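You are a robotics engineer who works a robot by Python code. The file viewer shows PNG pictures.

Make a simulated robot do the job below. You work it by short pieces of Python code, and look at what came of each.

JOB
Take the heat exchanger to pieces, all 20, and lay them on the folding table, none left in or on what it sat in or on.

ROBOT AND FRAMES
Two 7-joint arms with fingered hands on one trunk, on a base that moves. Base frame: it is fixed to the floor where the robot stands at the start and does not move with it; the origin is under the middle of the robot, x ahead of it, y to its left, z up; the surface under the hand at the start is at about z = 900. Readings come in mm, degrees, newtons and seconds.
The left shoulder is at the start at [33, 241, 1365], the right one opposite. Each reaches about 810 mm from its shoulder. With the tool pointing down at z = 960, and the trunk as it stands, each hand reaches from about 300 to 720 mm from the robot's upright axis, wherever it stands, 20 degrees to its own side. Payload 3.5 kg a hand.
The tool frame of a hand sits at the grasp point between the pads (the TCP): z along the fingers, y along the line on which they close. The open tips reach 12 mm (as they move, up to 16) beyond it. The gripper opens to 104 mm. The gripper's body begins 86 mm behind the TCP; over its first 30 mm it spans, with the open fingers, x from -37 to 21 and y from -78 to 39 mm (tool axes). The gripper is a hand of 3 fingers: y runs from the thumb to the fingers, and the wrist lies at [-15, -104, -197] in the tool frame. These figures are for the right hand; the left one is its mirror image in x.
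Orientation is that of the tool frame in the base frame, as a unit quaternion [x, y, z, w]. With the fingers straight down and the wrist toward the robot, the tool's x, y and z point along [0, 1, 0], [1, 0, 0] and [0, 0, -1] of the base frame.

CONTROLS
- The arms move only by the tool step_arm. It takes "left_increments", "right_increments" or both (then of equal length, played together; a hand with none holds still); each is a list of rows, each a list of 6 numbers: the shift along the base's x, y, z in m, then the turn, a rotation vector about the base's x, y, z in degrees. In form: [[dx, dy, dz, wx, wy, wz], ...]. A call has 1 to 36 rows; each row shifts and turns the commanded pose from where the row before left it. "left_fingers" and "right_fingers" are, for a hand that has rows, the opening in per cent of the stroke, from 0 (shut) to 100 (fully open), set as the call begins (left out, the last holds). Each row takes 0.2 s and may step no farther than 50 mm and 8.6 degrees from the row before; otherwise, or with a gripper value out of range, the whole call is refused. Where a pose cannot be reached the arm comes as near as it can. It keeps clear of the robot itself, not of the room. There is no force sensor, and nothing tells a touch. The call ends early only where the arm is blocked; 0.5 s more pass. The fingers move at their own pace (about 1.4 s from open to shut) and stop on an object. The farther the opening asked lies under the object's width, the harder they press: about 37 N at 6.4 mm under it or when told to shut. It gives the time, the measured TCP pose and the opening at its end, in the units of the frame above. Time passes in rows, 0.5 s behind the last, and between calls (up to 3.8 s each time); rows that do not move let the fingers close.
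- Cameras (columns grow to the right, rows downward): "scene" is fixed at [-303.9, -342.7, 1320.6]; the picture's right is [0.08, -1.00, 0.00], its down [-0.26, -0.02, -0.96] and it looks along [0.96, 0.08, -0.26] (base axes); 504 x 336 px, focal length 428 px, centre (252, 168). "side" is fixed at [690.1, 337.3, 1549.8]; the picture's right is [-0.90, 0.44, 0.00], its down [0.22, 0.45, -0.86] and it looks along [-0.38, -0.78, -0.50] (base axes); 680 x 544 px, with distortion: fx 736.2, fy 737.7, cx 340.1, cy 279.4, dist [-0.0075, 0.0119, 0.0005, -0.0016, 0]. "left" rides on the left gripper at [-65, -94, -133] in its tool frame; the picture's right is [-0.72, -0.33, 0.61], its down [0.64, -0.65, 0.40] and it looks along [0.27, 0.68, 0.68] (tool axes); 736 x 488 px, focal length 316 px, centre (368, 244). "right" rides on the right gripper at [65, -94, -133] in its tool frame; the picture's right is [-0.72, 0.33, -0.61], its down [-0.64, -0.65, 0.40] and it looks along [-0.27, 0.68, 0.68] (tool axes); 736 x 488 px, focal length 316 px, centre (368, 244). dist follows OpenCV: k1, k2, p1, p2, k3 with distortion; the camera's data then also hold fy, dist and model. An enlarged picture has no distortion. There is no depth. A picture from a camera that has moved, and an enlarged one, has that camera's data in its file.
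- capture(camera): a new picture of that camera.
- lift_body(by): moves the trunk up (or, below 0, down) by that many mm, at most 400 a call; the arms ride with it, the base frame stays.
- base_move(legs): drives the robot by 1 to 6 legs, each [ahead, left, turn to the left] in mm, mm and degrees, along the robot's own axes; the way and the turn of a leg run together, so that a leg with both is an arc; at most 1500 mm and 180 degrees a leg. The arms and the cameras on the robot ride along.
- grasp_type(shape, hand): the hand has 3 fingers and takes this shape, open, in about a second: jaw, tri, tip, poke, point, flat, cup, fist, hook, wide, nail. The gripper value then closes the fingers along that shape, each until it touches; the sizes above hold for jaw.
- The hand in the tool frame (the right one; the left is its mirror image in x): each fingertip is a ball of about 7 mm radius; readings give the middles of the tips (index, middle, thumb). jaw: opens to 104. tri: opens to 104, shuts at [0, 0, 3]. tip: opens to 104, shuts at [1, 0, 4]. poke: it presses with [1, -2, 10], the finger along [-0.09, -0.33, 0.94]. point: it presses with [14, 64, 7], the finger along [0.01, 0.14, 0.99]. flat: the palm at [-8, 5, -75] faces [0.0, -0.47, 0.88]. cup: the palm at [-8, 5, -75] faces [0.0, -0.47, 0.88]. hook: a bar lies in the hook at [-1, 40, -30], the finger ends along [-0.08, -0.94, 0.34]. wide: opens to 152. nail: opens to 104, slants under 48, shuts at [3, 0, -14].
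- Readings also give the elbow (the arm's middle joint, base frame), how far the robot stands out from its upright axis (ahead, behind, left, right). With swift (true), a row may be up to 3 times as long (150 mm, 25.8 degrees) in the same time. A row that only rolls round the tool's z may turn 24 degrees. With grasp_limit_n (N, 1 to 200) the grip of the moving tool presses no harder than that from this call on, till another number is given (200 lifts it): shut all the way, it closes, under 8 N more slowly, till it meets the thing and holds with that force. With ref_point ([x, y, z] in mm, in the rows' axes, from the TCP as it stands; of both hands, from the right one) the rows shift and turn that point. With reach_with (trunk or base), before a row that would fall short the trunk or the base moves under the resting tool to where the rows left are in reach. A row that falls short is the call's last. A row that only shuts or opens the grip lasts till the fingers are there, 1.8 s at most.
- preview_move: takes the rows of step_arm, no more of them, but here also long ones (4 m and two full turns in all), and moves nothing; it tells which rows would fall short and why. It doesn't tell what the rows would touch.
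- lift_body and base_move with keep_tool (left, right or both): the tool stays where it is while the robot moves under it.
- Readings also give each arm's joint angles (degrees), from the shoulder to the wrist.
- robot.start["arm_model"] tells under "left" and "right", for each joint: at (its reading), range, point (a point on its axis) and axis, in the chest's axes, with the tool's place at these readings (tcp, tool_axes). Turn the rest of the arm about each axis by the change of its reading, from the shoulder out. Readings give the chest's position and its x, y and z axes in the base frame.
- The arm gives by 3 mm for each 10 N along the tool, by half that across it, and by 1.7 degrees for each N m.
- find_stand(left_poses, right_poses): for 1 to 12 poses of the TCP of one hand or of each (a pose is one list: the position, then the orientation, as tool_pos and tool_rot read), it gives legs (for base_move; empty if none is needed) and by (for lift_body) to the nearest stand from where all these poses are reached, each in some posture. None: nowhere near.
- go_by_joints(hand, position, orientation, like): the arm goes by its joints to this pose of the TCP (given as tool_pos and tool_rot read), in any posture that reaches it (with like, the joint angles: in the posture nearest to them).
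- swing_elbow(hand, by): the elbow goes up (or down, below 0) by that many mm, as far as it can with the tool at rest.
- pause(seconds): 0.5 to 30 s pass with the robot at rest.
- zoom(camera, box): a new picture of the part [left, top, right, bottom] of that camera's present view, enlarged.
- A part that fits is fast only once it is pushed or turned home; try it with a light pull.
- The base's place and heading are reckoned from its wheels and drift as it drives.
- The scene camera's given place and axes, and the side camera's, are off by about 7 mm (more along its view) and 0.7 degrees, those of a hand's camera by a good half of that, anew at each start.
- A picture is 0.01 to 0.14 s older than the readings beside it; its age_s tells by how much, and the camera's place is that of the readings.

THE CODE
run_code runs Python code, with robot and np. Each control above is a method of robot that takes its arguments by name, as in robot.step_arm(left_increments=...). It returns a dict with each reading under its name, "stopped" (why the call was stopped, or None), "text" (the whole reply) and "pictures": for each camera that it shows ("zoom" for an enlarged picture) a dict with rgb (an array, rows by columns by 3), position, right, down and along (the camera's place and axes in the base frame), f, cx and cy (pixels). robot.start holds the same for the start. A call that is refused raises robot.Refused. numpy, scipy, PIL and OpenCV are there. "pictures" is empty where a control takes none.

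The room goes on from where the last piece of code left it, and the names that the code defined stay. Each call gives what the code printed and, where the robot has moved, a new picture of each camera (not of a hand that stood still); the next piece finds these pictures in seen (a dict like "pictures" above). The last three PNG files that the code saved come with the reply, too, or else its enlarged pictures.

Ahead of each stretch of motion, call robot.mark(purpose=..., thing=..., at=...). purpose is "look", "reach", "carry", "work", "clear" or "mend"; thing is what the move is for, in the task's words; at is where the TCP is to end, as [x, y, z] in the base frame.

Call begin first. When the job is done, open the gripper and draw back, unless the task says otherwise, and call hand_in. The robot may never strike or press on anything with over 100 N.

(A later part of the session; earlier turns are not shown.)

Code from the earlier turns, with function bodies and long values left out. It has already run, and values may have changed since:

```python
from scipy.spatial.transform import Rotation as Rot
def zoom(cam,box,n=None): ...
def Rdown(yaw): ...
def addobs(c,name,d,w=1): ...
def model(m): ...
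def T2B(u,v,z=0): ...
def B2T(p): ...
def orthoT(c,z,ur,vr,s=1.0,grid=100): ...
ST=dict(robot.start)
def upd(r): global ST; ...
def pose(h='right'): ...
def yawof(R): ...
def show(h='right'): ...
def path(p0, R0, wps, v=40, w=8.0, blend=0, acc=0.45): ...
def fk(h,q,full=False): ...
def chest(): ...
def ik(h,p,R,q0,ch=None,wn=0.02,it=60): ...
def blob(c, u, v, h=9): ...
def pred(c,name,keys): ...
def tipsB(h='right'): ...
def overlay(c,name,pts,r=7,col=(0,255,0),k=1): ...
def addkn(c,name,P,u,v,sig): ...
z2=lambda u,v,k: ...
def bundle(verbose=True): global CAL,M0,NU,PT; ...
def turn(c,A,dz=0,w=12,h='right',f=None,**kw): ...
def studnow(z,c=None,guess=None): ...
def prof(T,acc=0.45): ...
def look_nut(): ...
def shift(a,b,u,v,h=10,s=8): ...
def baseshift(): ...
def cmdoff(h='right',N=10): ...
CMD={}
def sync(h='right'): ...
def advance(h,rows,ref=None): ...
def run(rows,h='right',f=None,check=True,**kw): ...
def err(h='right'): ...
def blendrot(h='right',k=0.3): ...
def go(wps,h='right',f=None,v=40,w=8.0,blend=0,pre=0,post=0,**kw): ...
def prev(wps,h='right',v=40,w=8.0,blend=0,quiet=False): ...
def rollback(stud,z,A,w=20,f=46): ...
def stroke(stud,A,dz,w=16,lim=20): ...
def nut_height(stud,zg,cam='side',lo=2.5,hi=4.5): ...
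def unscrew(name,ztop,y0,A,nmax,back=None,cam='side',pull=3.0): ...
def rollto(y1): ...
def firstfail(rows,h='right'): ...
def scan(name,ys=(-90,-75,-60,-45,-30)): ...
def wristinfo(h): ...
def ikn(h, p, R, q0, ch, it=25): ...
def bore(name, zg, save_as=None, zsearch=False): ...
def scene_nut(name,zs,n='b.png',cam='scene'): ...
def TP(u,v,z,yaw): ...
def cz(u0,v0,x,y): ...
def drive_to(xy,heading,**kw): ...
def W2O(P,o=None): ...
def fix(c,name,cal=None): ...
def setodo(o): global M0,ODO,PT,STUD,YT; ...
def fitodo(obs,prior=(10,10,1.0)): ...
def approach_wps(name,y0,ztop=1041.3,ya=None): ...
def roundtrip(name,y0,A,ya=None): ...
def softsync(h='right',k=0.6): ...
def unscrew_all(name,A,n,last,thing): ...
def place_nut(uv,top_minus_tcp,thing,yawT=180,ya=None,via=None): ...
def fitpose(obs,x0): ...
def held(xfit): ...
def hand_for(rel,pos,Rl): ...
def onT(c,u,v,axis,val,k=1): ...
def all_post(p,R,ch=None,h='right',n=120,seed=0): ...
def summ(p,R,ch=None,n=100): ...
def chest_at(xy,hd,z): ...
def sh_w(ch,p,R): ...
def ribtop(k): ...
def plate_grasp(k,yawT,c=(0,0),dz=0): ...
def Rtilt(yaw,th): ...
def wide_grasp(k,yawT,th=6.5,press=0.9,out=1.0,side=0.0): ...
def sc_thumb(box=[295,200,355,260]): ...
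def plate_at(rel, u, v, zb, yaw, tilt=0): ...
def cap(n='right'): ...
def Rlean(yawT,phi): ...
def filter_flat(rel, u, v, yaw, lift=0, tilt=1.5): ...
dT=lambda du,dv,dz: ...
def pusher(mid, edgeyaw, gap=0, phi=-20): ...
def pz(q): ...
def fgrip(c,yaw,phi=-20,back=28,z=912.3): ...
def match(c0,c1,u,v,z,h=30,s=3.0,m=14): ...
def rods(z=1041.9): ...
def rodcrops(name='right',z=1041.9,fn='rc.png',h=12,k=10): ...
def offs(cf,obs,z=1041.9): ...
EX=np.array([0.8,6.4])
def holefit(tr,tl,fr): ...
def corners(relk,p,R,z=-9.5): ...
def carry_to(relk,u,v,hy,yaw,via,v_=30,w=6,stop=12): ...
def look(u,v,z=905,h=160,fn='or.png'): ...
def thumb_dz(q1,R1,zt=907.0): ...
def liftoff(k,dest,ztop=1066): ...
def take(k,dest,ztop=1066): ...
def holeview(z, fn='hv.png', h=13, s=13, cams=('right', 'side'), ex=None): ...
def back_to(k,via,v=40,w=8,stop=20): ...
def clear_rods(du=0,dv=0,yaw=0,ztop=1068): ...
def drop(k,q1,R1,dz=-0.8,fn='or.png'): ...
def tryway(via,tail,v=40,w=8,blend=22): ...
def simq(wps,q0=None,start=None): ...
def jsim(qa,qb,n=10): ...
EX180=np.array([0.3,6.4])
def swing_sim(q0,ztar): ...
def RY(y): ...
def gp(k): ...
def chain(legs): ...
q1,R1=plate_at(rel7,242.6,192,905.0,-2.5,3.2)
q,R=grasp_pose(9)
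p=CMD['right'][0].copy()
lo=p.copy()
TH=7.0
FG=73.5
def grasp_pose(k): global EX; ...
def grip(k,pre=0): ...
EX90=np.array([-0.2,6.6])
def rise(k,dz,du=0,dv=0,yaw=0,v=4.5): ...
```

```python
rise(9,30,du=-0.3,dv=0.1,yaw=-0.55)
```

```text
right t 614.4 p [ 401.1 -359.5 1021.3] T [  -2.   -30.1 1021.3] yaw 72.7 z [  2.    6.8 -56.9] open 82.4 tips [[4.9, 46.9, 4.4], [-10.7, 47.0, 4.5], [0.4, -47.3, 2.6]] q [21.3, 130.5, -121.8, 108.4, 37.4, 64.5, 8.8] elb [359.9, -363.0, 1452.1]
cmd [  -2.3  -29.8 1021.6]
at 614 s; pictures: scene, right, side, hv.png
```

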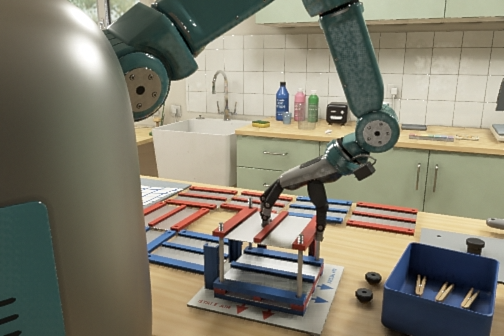

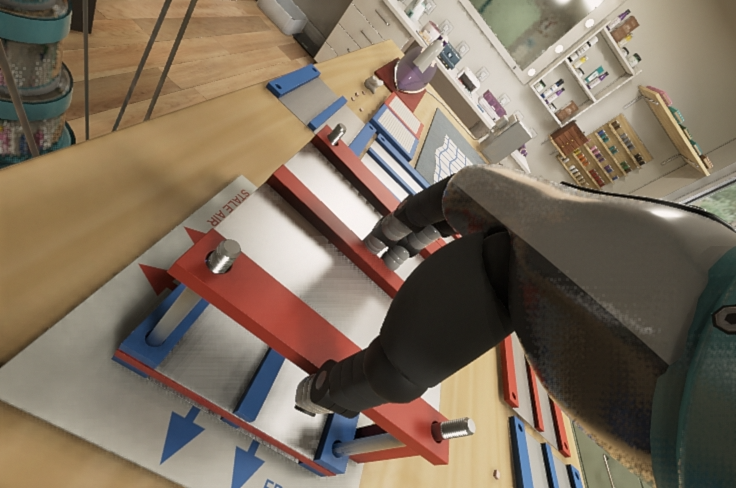

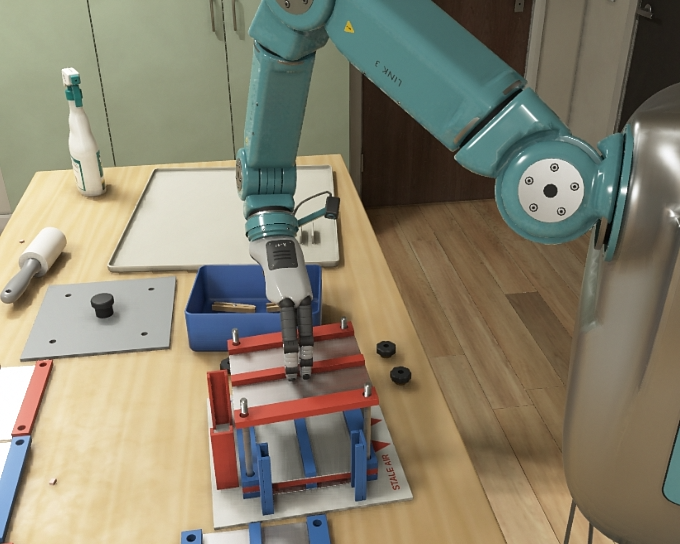

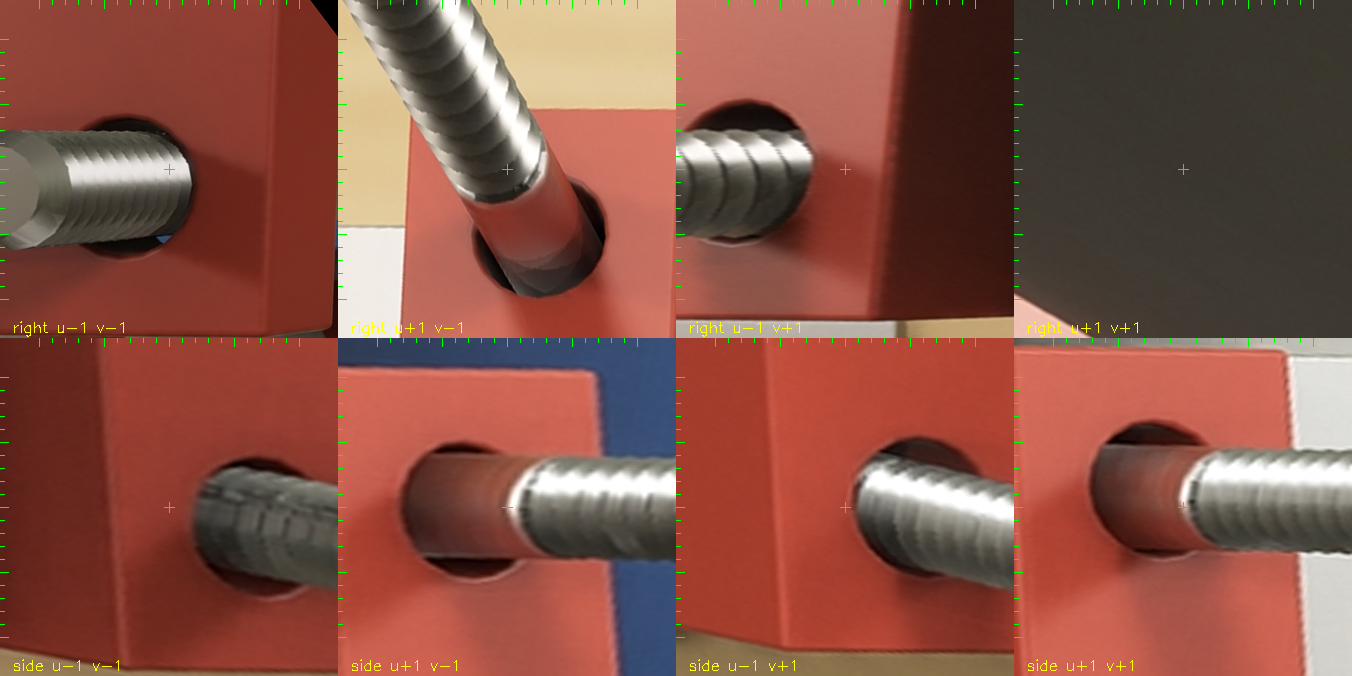

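```python
def clear_rods(du=0,dv=0,yaw=0,ztop=1069):
    p,R=CMD['right']; c=T2B(EX[0],EX[1],p[2]); dR=Rot.from_rotvec([0,0,np.radians(yaw)])
    p1=c+dR.apply(p-c)+dT(du,dv,2); mid=p1.copy(); mid[2]=1054; top=p1.copy(); top[2]=ztop
    go([(p1,dR*R,2),(mid,None,4.5),(top,None)],v=8); show()
clear_rods(du=-0.2,yaw=0.25)
```

```text
right t 616.9 p [ 401.3 -358.8 1069.4] T [  -2.   -29.4 1069.4] yaw 72.8 z [  2.1   6.7 -56.9] open 82.5 tips [[6.0, 47.1, 3.9], [-10.7, 47.0, 4.5], [0.4, -47.3, 2.6]] q [16.6, 137.6, -119.0, 110.4, 35.1, 69.4, 12.3] elb [346.4, -337.7, 1485.5]
at 617 s; pictures: scene, right, side
```

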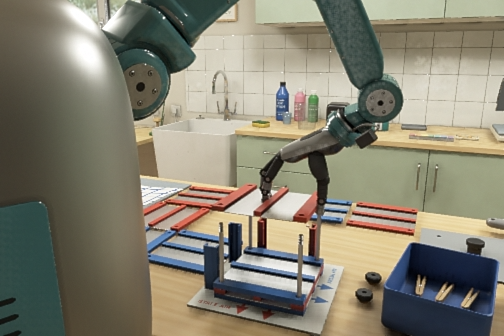

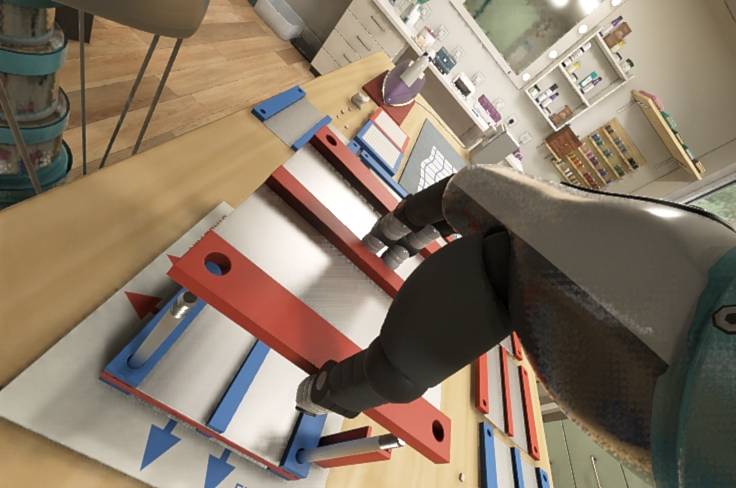

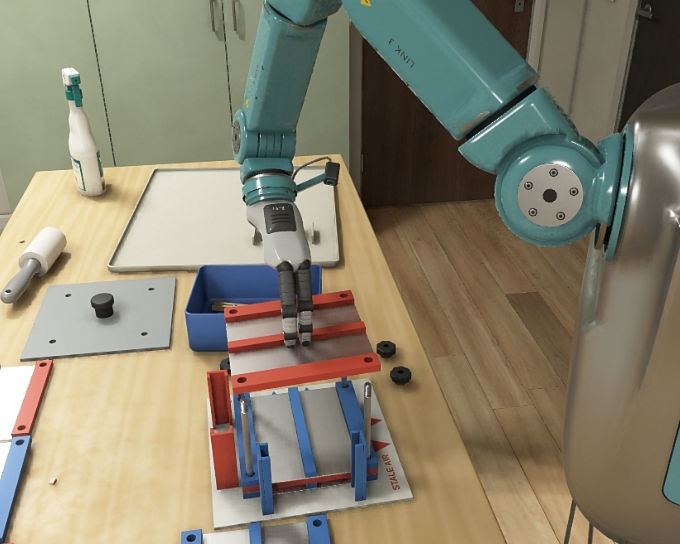

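```python
rel9=holefit((217,264),(437.7,431),(331.5,140))
q1,R1=plate_at(rel9,242.6,193,905.0,-2.5,3.2)
print(rel9[0],rel9[1].as_euler('xyz',degrees=True),B2T(q1),np.round(corners(rel9,q1,R1),1))
p=CMD['right'][0].copy()
wps=[(p+dT(18,12,7),None,14),(T2B(195,120,1072),R1),(q1+[0,0,52],R1),(q1+[0,0,18],None,14)]
chain([('9',wps)])
go(wps,v=28,w=5,blend=25); show(); print('elbow',B2T(ST['right_elbow']))
look(243,193,z=909.9)
```

```text
[-1.  37.1  3. ] [173.2  -2.3 179.6] [239.7 155.9 915.1] [[159.2 116.2 909.5]
 [319.  109.2 909.5]
 [326.  268.8 900.5]
 [166.1 275.8 900.6]]
9 end [-22. 105. -45.  72.  31.  45.  51.] err 0.0 min elbow 1333.0 q5 max 49.0 q2 max 137.0
right t 620.9 p [ 685.  -249.   933.3] T [239.4 155.7 933.3] yaw 70.6 z [  3.7   2.8 -57.1] open 82.5 tips [[6.0, 47.7, 3.7], [-10.7, 47.0, 4.5], [0.4, -47.3, 2.6]] q [-20.6, 104.9, -45.8, 72.3, 31.5, 45.3, 50.2] elb [470.6, -323.5, 1336.2]
elbow [  54.6   24.  1336.2]
at 621 s; pictures: scene, right, side, or.png
```

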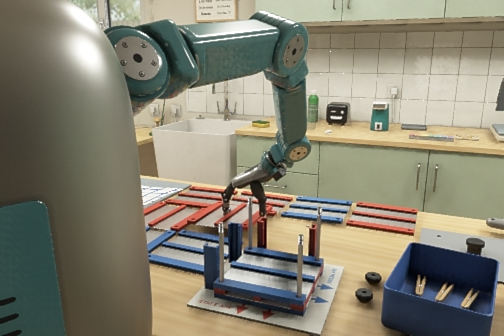

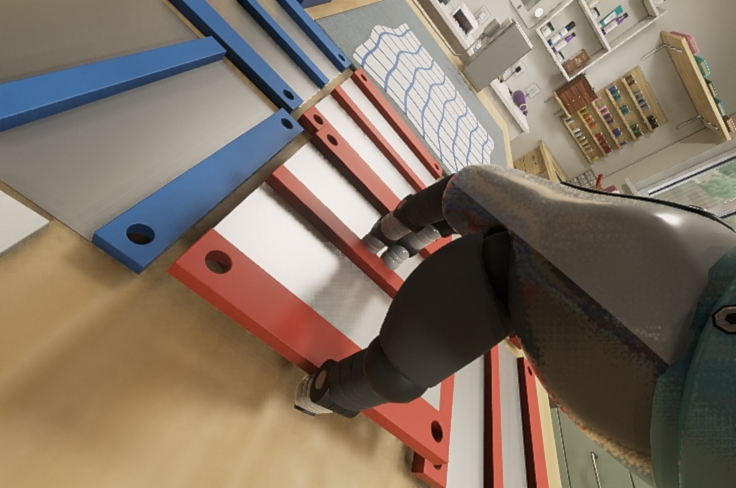

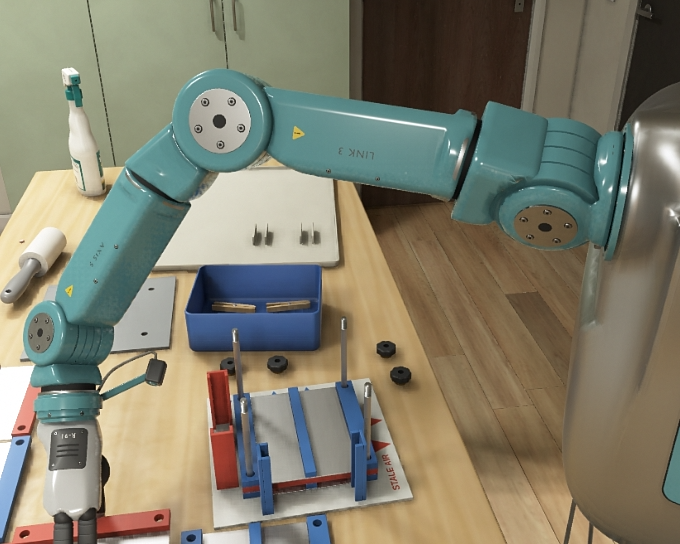

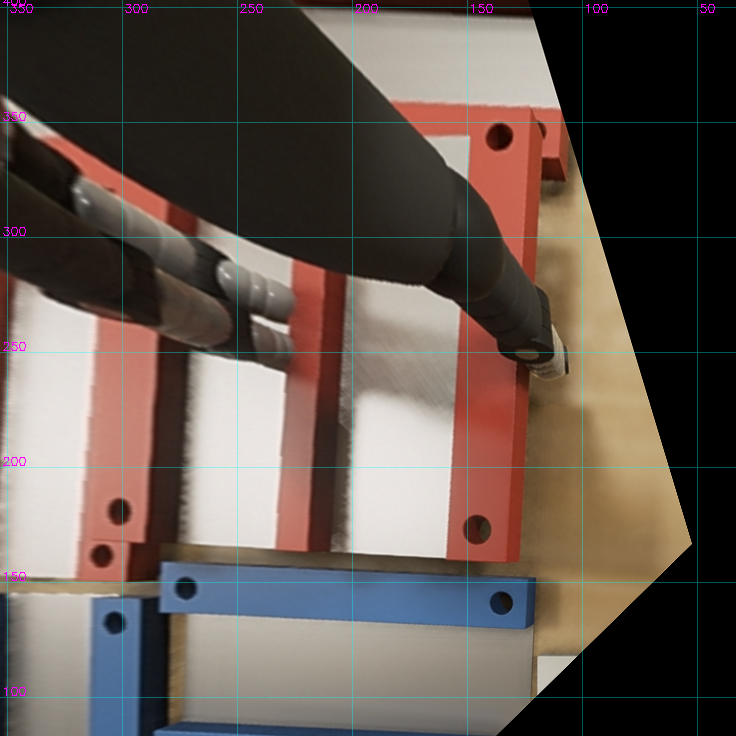

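```python
q1=q1+dT(1.0,0,0); dz_=thumb_dz(q1,R1); print(dz_)
drop(9,q1,R1,dz=dz_)
q10,R10,h10=gp(10)
via=[(T2B(160,95,1075),RY(135))]
chain([('>10',via+[(h10,R10),(q10,None),(h10,None)])])
if prev(via+[(h10,R10),(q10,None),(h10,None)],v=40,w=8,blend=22):
    back_to(10,via); print('elbow',B2T(ST['right_elbow']))
    holeview(ribtop(10))
```

```text
-2.5236799126211054
right t 622.4 p [ 685.5 -250.   914.4] T [240.2 154.9 914.4] yaw 70.6 z [  3.7   2.8 -57.1] open 82.7 tips [[6.0, 47.7, 3.7], [-10.7, 47.0, 4.5], [0.4, -47.3, 2.6]] q [-23.2, 100.6, -40.4, 69.3, 26.6, 44.0, 52.1] elb [467.3, -326.7, 1312.1]
>10 end [  6. 131. -73. 102. -23.  77.   3.] err 0.0 min elbow 1362.0 q5 max 33.0 q2 max 131.0
20 every row is in reach
right t 629.0 p [ 448.3 -335.8  950. ] T [ 36.6   5.9 950. ] yaw 163.3 z [ -6.6   2.1 -56.9] open 95.1 tips [[5.4, 57.1, 3.1], [-11.4, 58.1, 3.2], [0.3, -57.9, 2.3]] q [-13.9, 115.2, -64.4, 94.6, -18.5, 64.1, -1.4] elb [463.4, -308.6, 1386.1]
cmd [ 37.9   5.4 950. ]
elbow [  43.5   36.3 1386.1]
at 629 s; pictures: scene, right, side, or.png, hv.png
```

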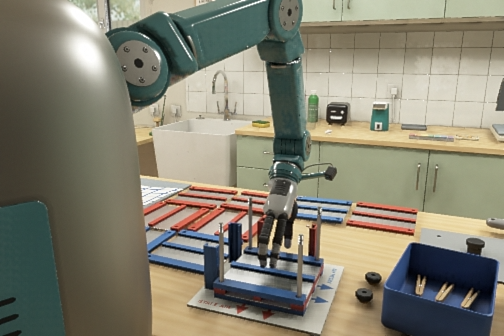

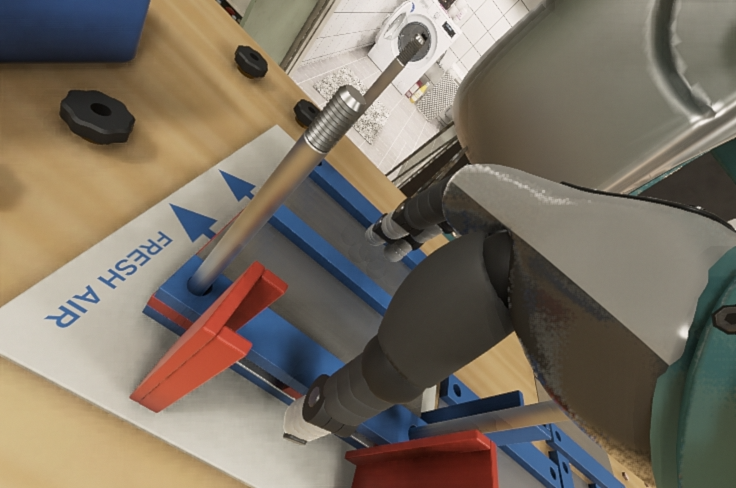

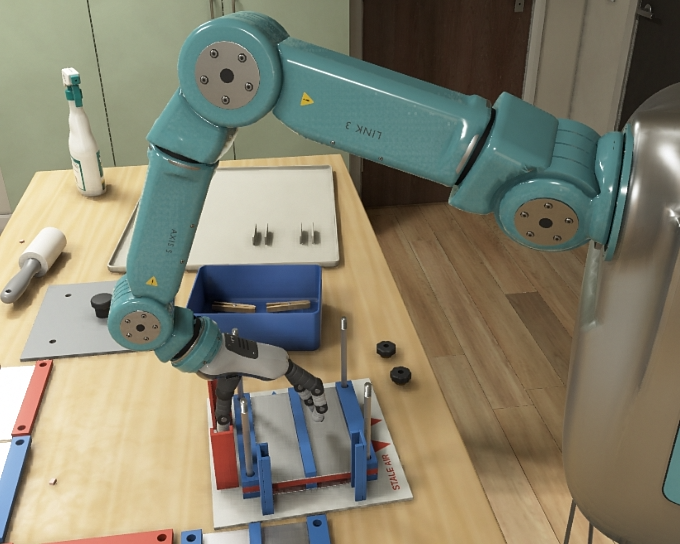

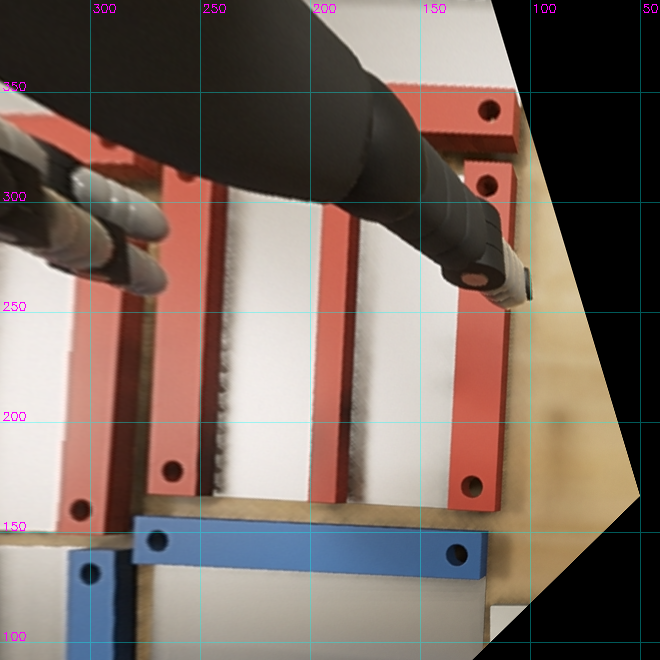

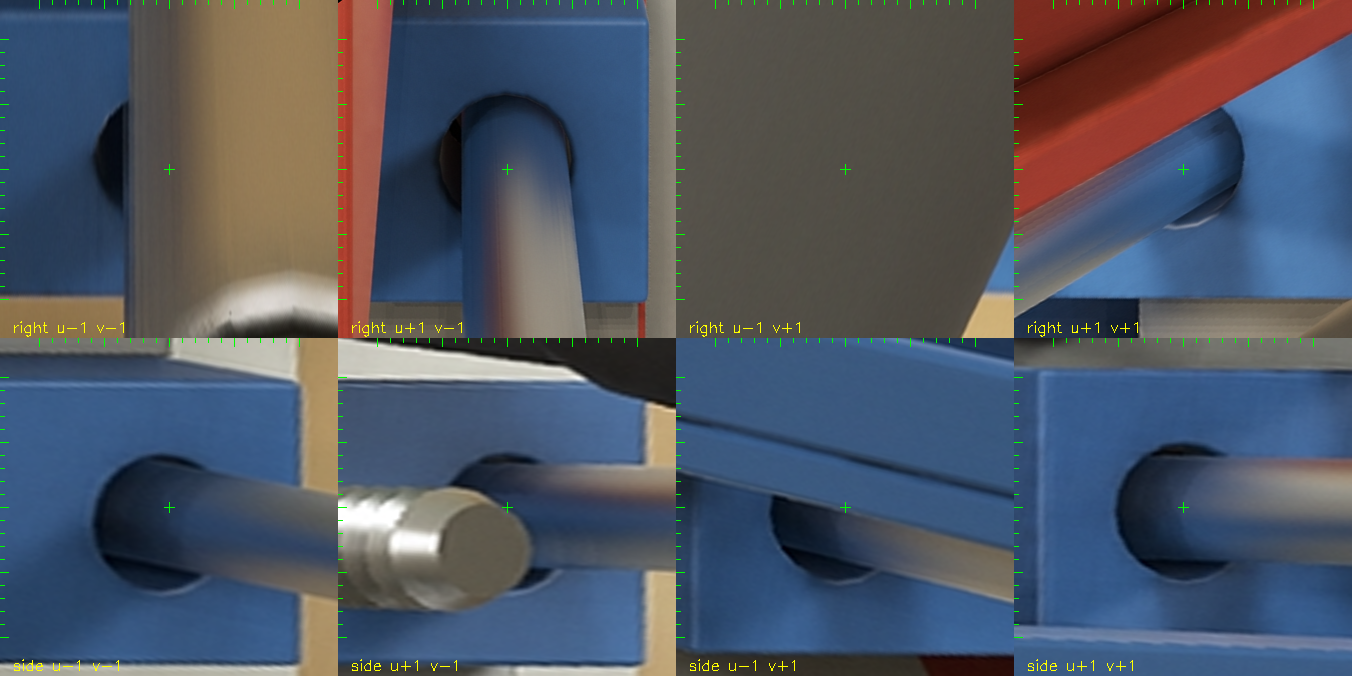

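```python
grip(10)
q1,R1=plate_at(rel9,212,16,905.0,-1.5,3.2)
robot.mark(purpose='carry',thing='plate 10',at=[float(v) for v in q1])
rise(10,14,dv=-0.6,v=4)
```

```text
right t 631.7 p [ 448.7 -336.7  930.1] T [ 37.3   5.2 930.1] yaw 163.4 z [ -7.    2.5 -56.8] open 76.6 tips [[5.3, 44.8, 4.5], [-11.5, 47.1, 4.0], [0.0, -44.9, 3.2]] q [-15.2, 111.4, -62.4, 92.0, -20.1, 63.7, -0.2] elb [463.8, -317.2, 1368.0]
[array([ -7.8,   0.1, 931.4]), array([ -9.9,  16.9, 932.3]), array([ 81.4,   5. , 921.1])] bottom 923.7 cmd [ 37.9   5.4 930. ]
right t 633.4 p [ 449.2 -336.5  944.7] T [ 37.7   5.5 944.7] yaw 163.2 z [ -6.5   2.2 -56.9] open 77.4 tips [[6.2, 46.4, 4.3], [-10.6, 48.0, 4.5], [1.3, -45.0, 3.0]] q [-14.1, 114.2, -64.1, 94.1, -18.9, 63.6, -1.1] elb [462.3, -314.6, 1380.4]
cmd [ 37.9   4.8 944. ]
at 633 s; pictures: scene, right, side, hv.png
```

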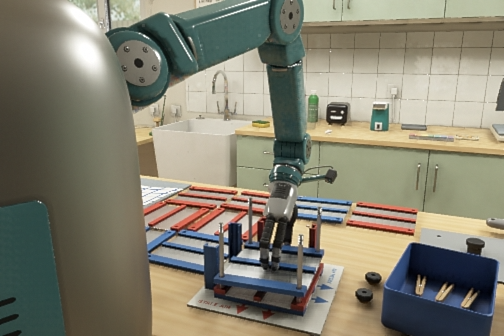

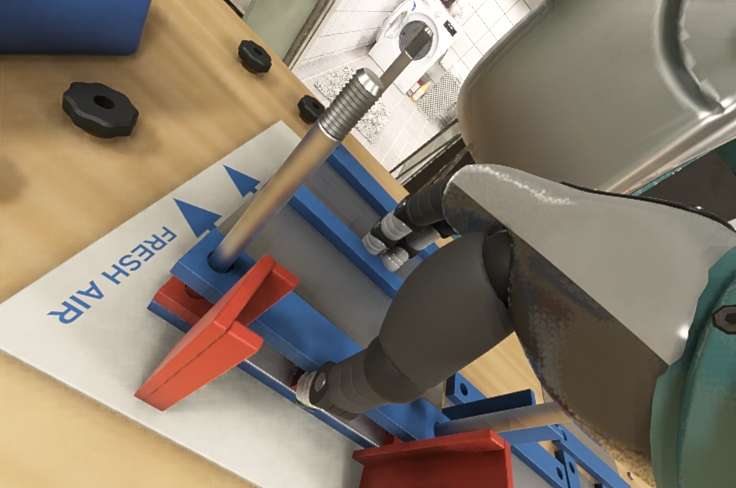

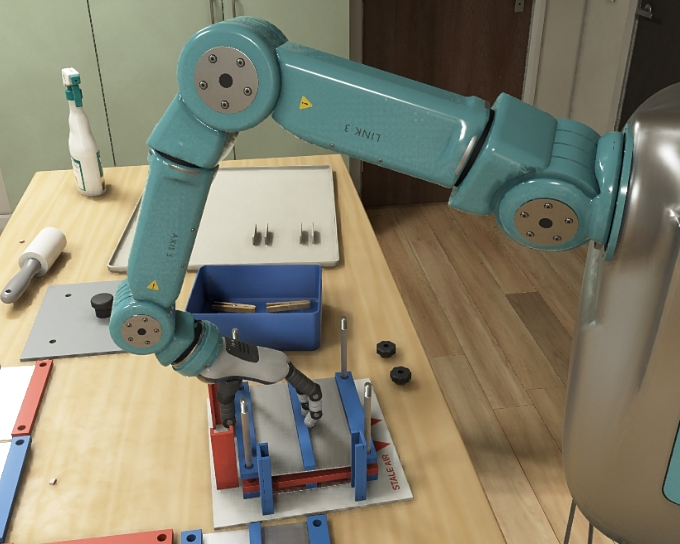

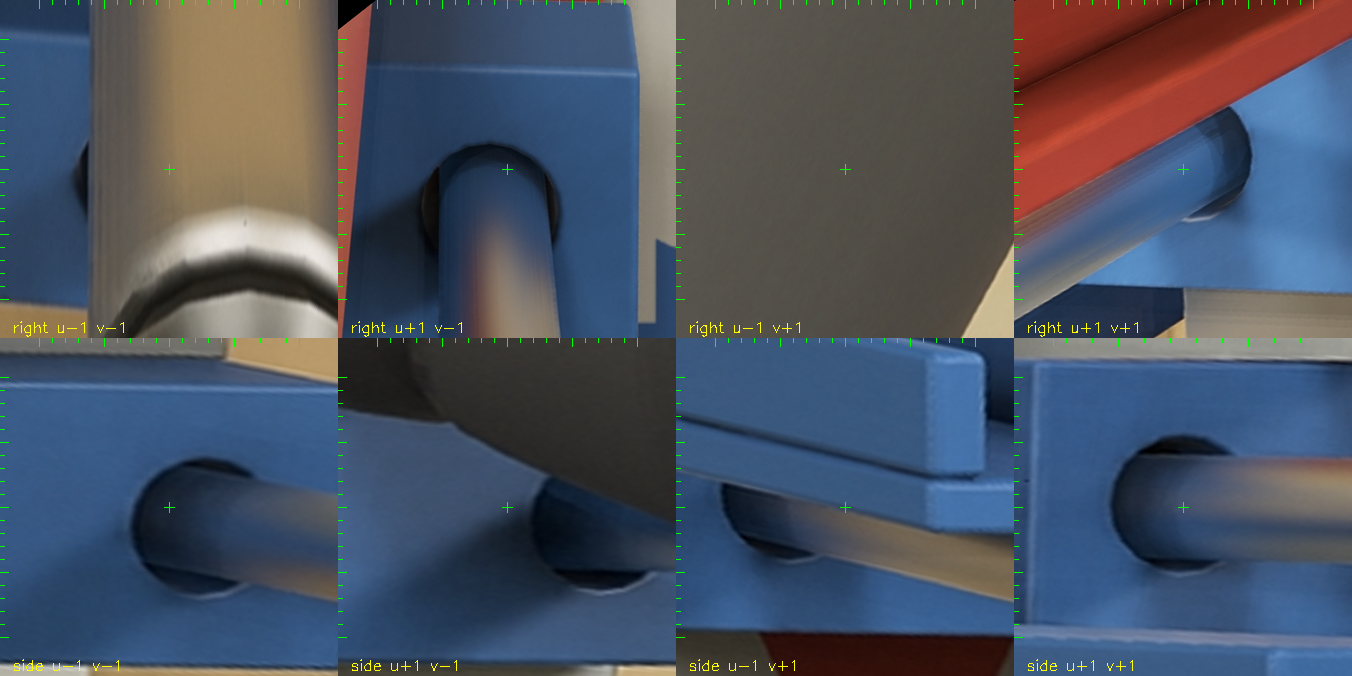

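```python
rise(10,40,dv=-0.4,yaw=0.25)
```

```text
right t 636.1 p [ 449.3 -337.6  985.4] T [ 38.1   4.5 985.4] yaw 163.3 z [ -6.5   2.2 -56.9] open 79.3 tips [[6.2, 46.4, 4.3], [-10.2, 46.0, 4.1], [0.6, -45.5, 2.7]] q [-13.0, 121.2, -66.9, 97.7, -15.4, 65.8, -4.2] elb [460.6, -298.1, 1414.1]
cmd [ 37.9   4.6 984. ]
at 636 s; pictures: scene, right, side, hv.png
```

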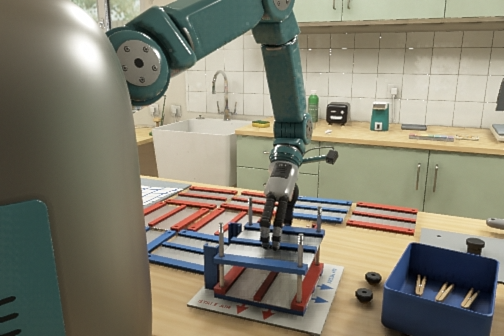

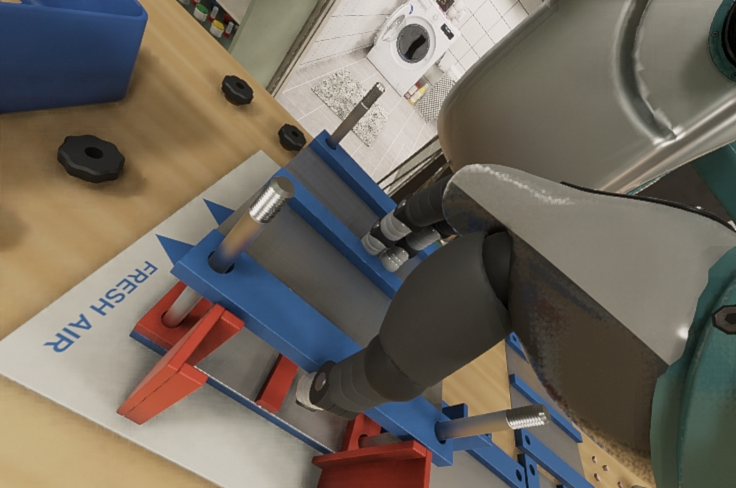

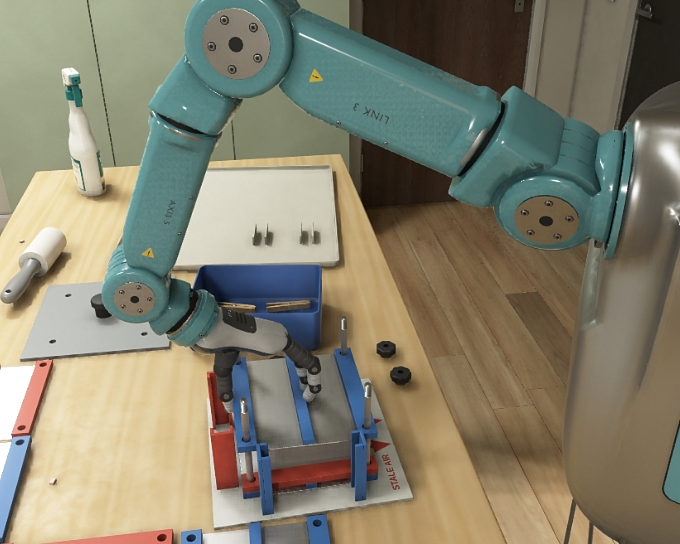

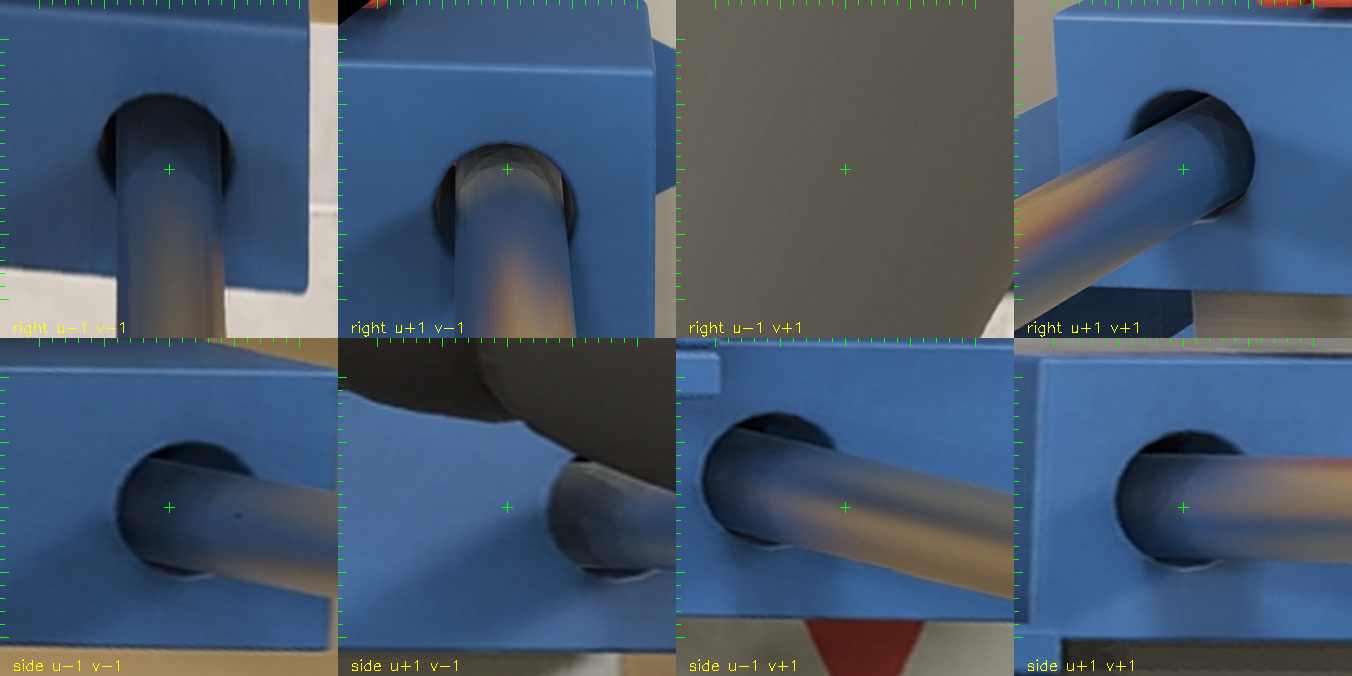

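```python
rise(10,36,du=-0.6,dv=-0.2)
```

```text
right t 638.8 p [ 452.2 -338.2 1018.3] T [  41.1    4.7 1018.3] yaw 163.8 z [ -7.1   2.2 -56.8] open 73.3 tips [[6.0, 42.3, 5.4], [-11.4, 42.1, 3.8], [-0.4, -42.4, 2.6]] q [-10.8, 126.5, -68.9, 99.6, -14.4, 69.6, -5.7] elb [450.8, -286.8, 1438.2]
cmd [  37.3    4.4 1020. ]
at 639 s; pictures: scene, right, side, hv.png
```

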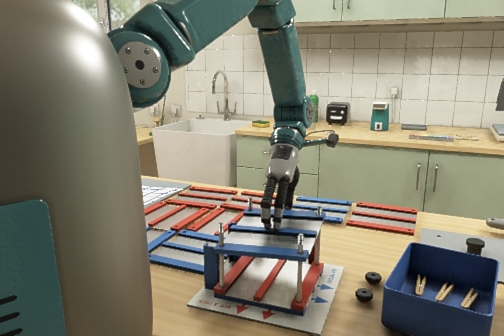

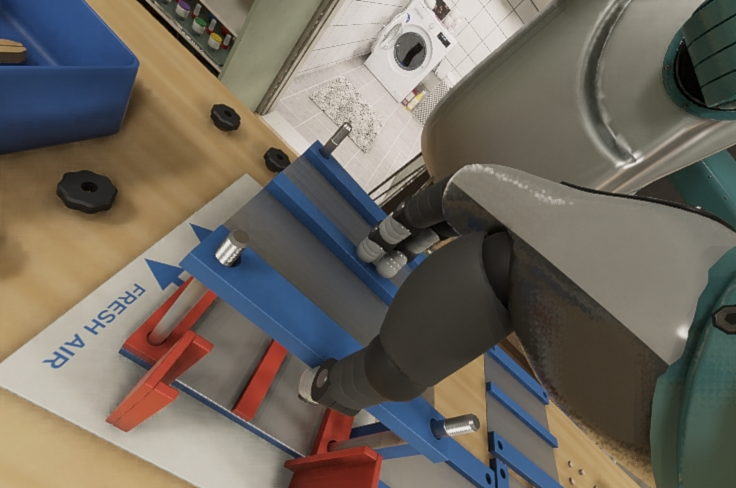

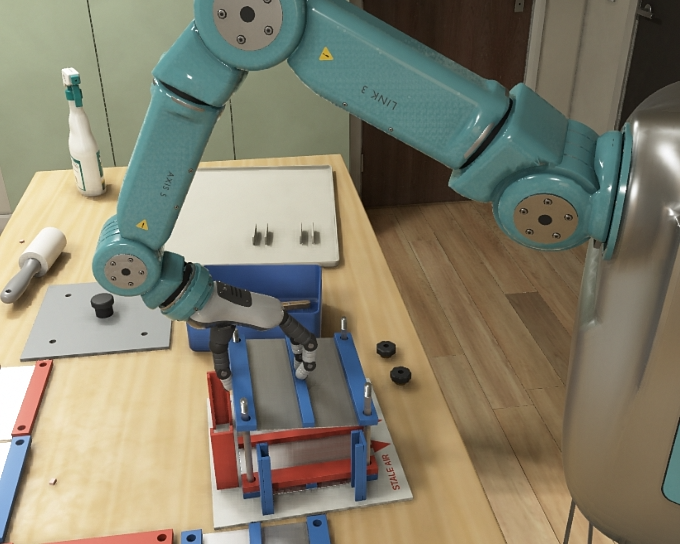

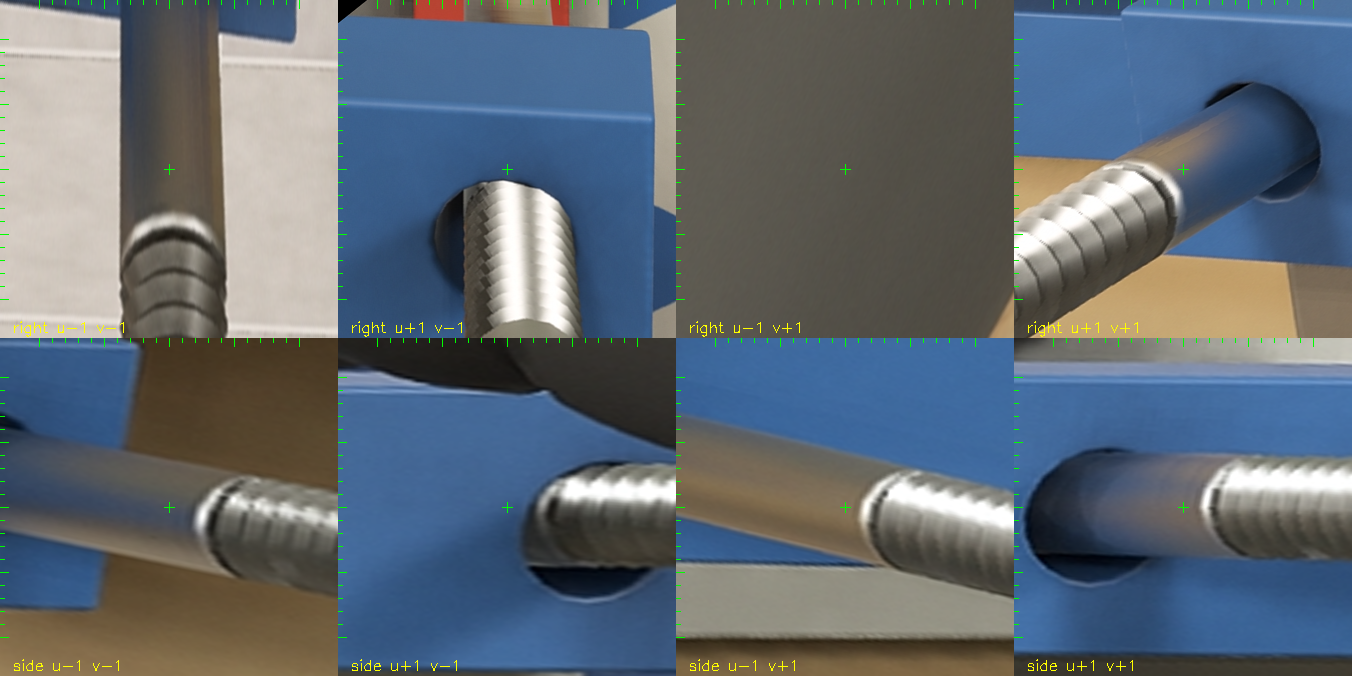

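```python
q,R=grasp_pose(10)
robot.mark(purpose='mend',thing='plate 10',at=[float(v) for v in q])
p=CMD['right'][0].copy(); lo=p.copy(); lo[2]=q[2]+12
go([(p+[0,0,-10],None,4),(lo,None)],v=10); show()
zoom('scene',[195,170,355,320],'z2.png'); zoom('side',[180,300,420,530],'z1.png')
```

```text
right t 641.4 p [ 449.8 -337.8  944.6] T [ 38.6   4.4 944.6] yaw 163.8 z [ -7.    2.3 -56.8] open 76.6 tips [[6.2, 46.3, 4.7], [-10.7, 48.0, 3.7], [-0.6, -46.8, 2.9]] q [-15.6, 113.7, -62.9, 93.3, -18.9, 64.3, -1.5] elb [466.0, -312.3, 1379.7]
at 641 s; pictures: scene, right, side, z2.png, z1.png
```

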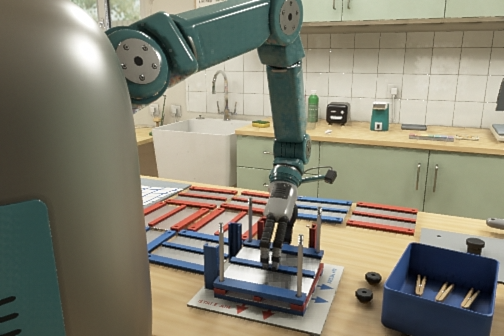

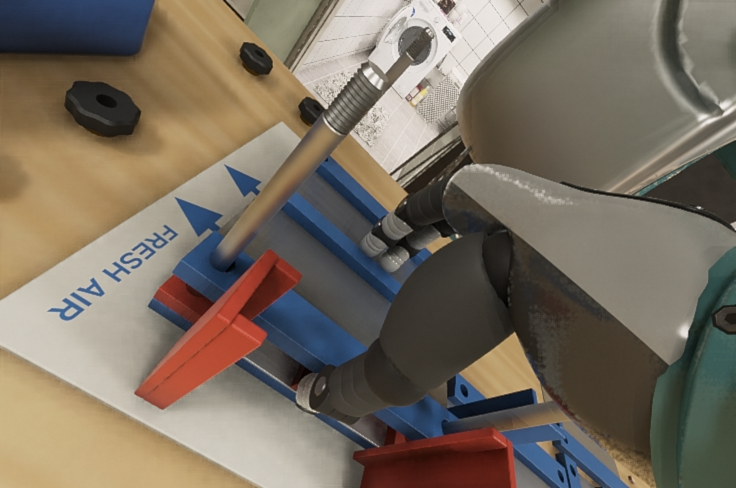

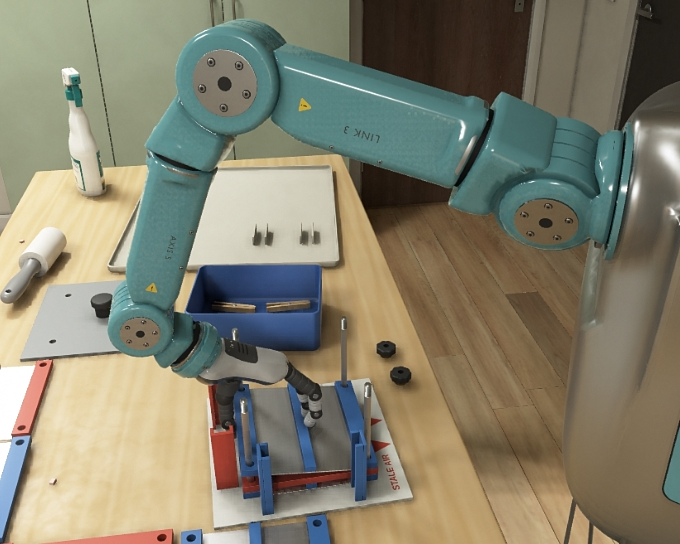

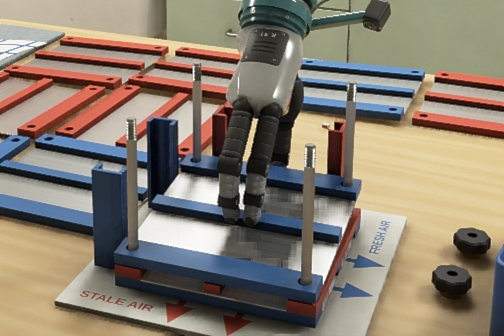

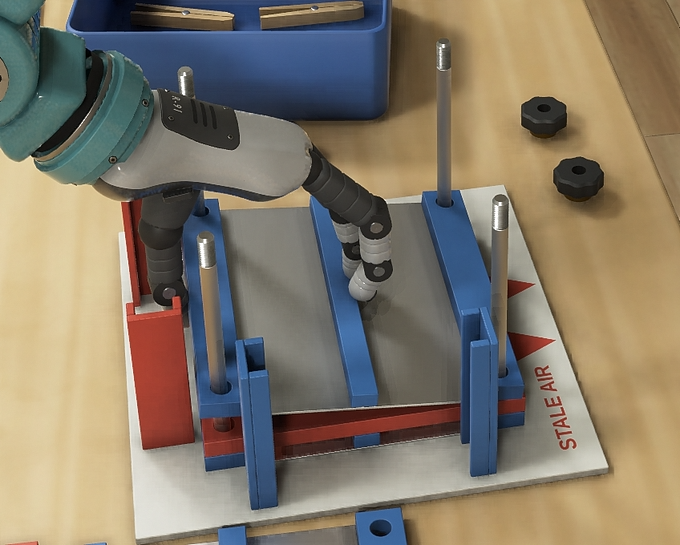

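```python
TH=3.2; FG=76
grip(10,pre=2)
c_a=zoom('right',[270,200,450,440],'zr0.png')
robot.mark(purpose='carry',thing='plate 10',at=[float(v) for v in q1])
rise(10,14,v=4); c_b=zoom('right',[270,200,450,440],'zr.png')
```

```text
right t 649.0 p [ 449.2 -335.8  934.3] T [ 37.5   6.2 934.3] yaw 163.3 z [ -2.9   1.2 -57.2] open 84.0 tips [[6.3, 48.3, 4.7], [-10.7, 48.5, 3.5], [0.2, -47.2, 4.0]] q [-14.5, 114.8, -64.7, 96.9, -18.2, 57.3, -1.6] elb [465.1, -309.8, 1382.8]
[array([-11. ,   0.2, 932.2]), array([-11. ,  17.2, 933.5]), array([ 84.4,   5.7, 927.8])] bottom 923.7 cmd [ 37.9   5.4 933.2]
right t 650.2 p [ 448.4 -337.1  948. ] T [ 37.1   4.7 948. ] yaw 163.2 z [ -2.9   1.3 -57.2] open 84.0 tips [[6.7, 48.3, 4.5], [-10.7, 48.5, 3.5], [0.2, -47.2, 4.0]] q [-13.5, 117.1, -66.0, 98.3, -17.3, 58.0, -2.4] elb [461.0, -304.2, 1394.4]
cmd [ 37.9   5.4 947.2]
at 650 s; pictures: scene, right, side, zr0.png, hv.png, zr.png
```

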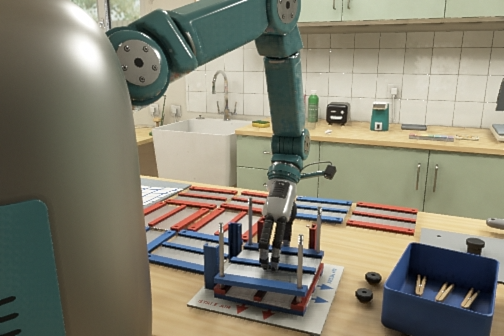

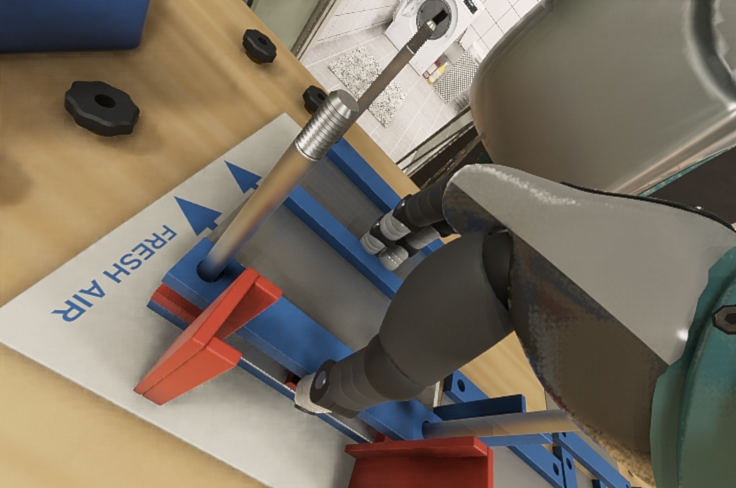

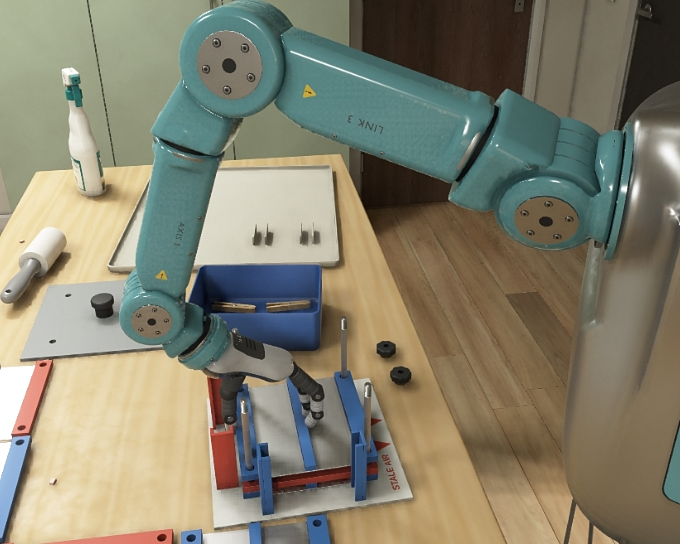

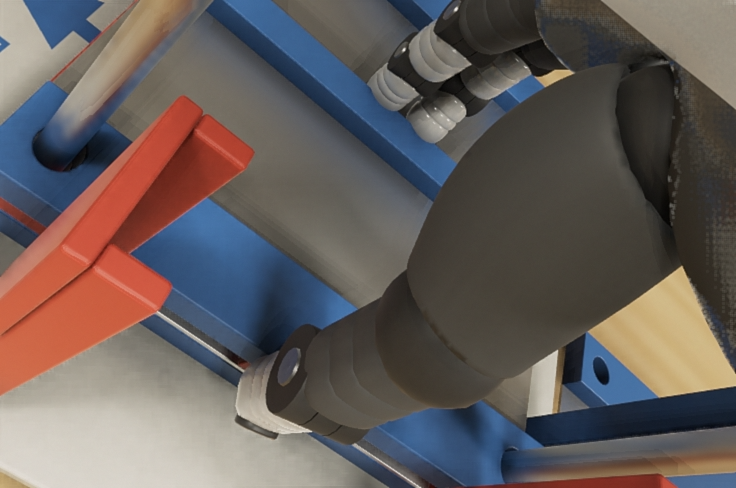

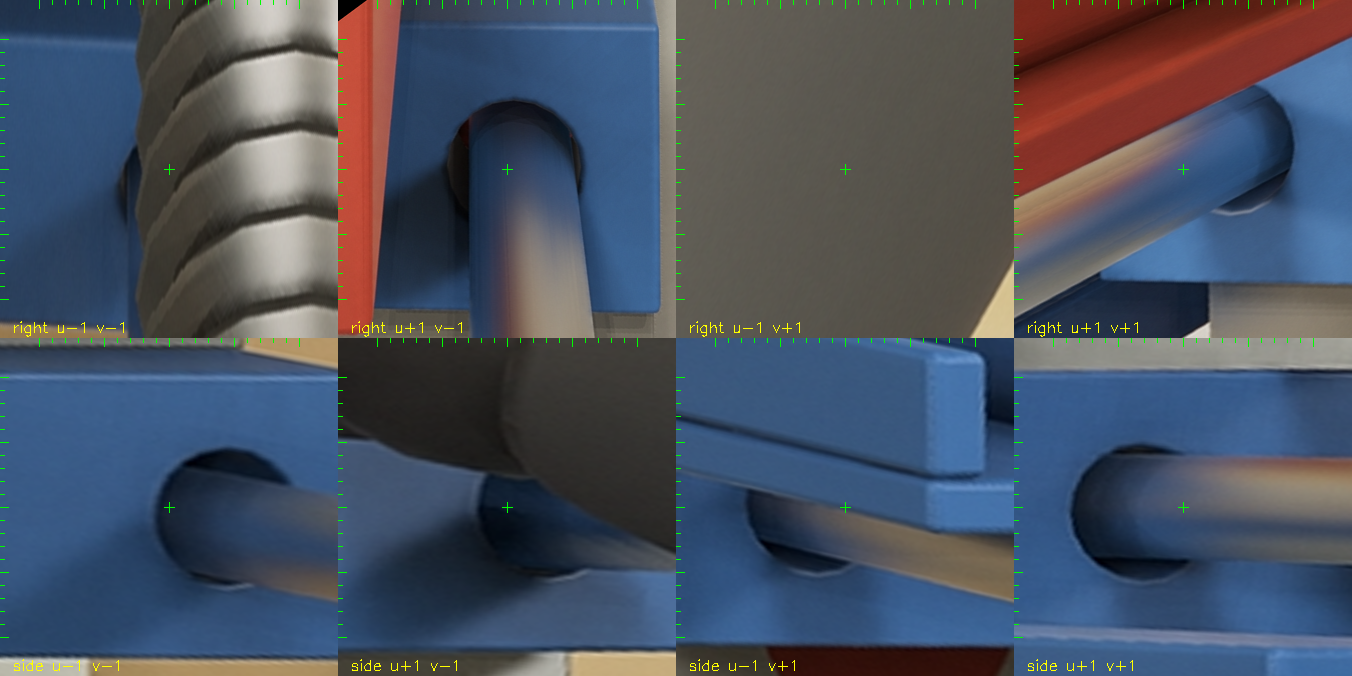

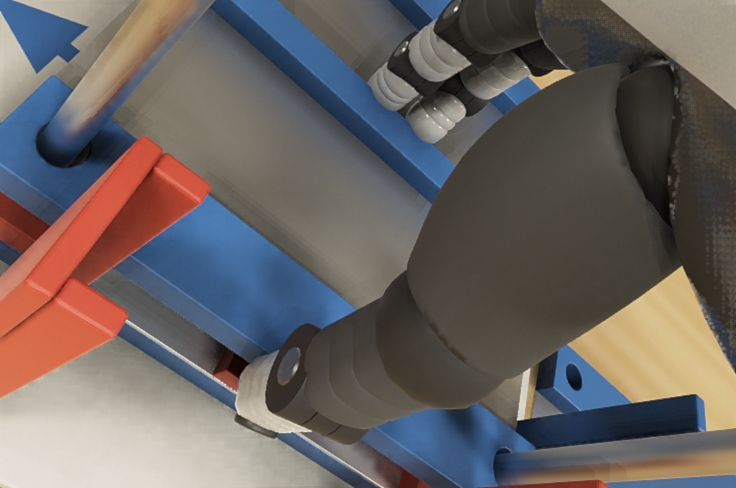

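```python
rise(10,44,du=-0.1,yaw=-0.4,v=5); c_c=zoom('right',[270,200,450,440],'zr.png')
```

```text
right t 652.7 p [ 449.5 -335.6  991.4] T [ 37.7   6.4 991.4] yaw 162.9 z [ -3.1   1.3 -57.2] open 83.9 tips [[6.6, 47.6, 3.6], [-11.2, 47.2, 3.4], [0.2, -47.2, 4.0]] q [-10.3, 124.3, -69.5, 101.8, -15.0, 61.7, -4.5] elb [451.2, -297.0, 1431.4]
cmd [ 37.8   5.1 991.2]
at 653 s; pictures: scene, right, side, hv.png, zr.png
```

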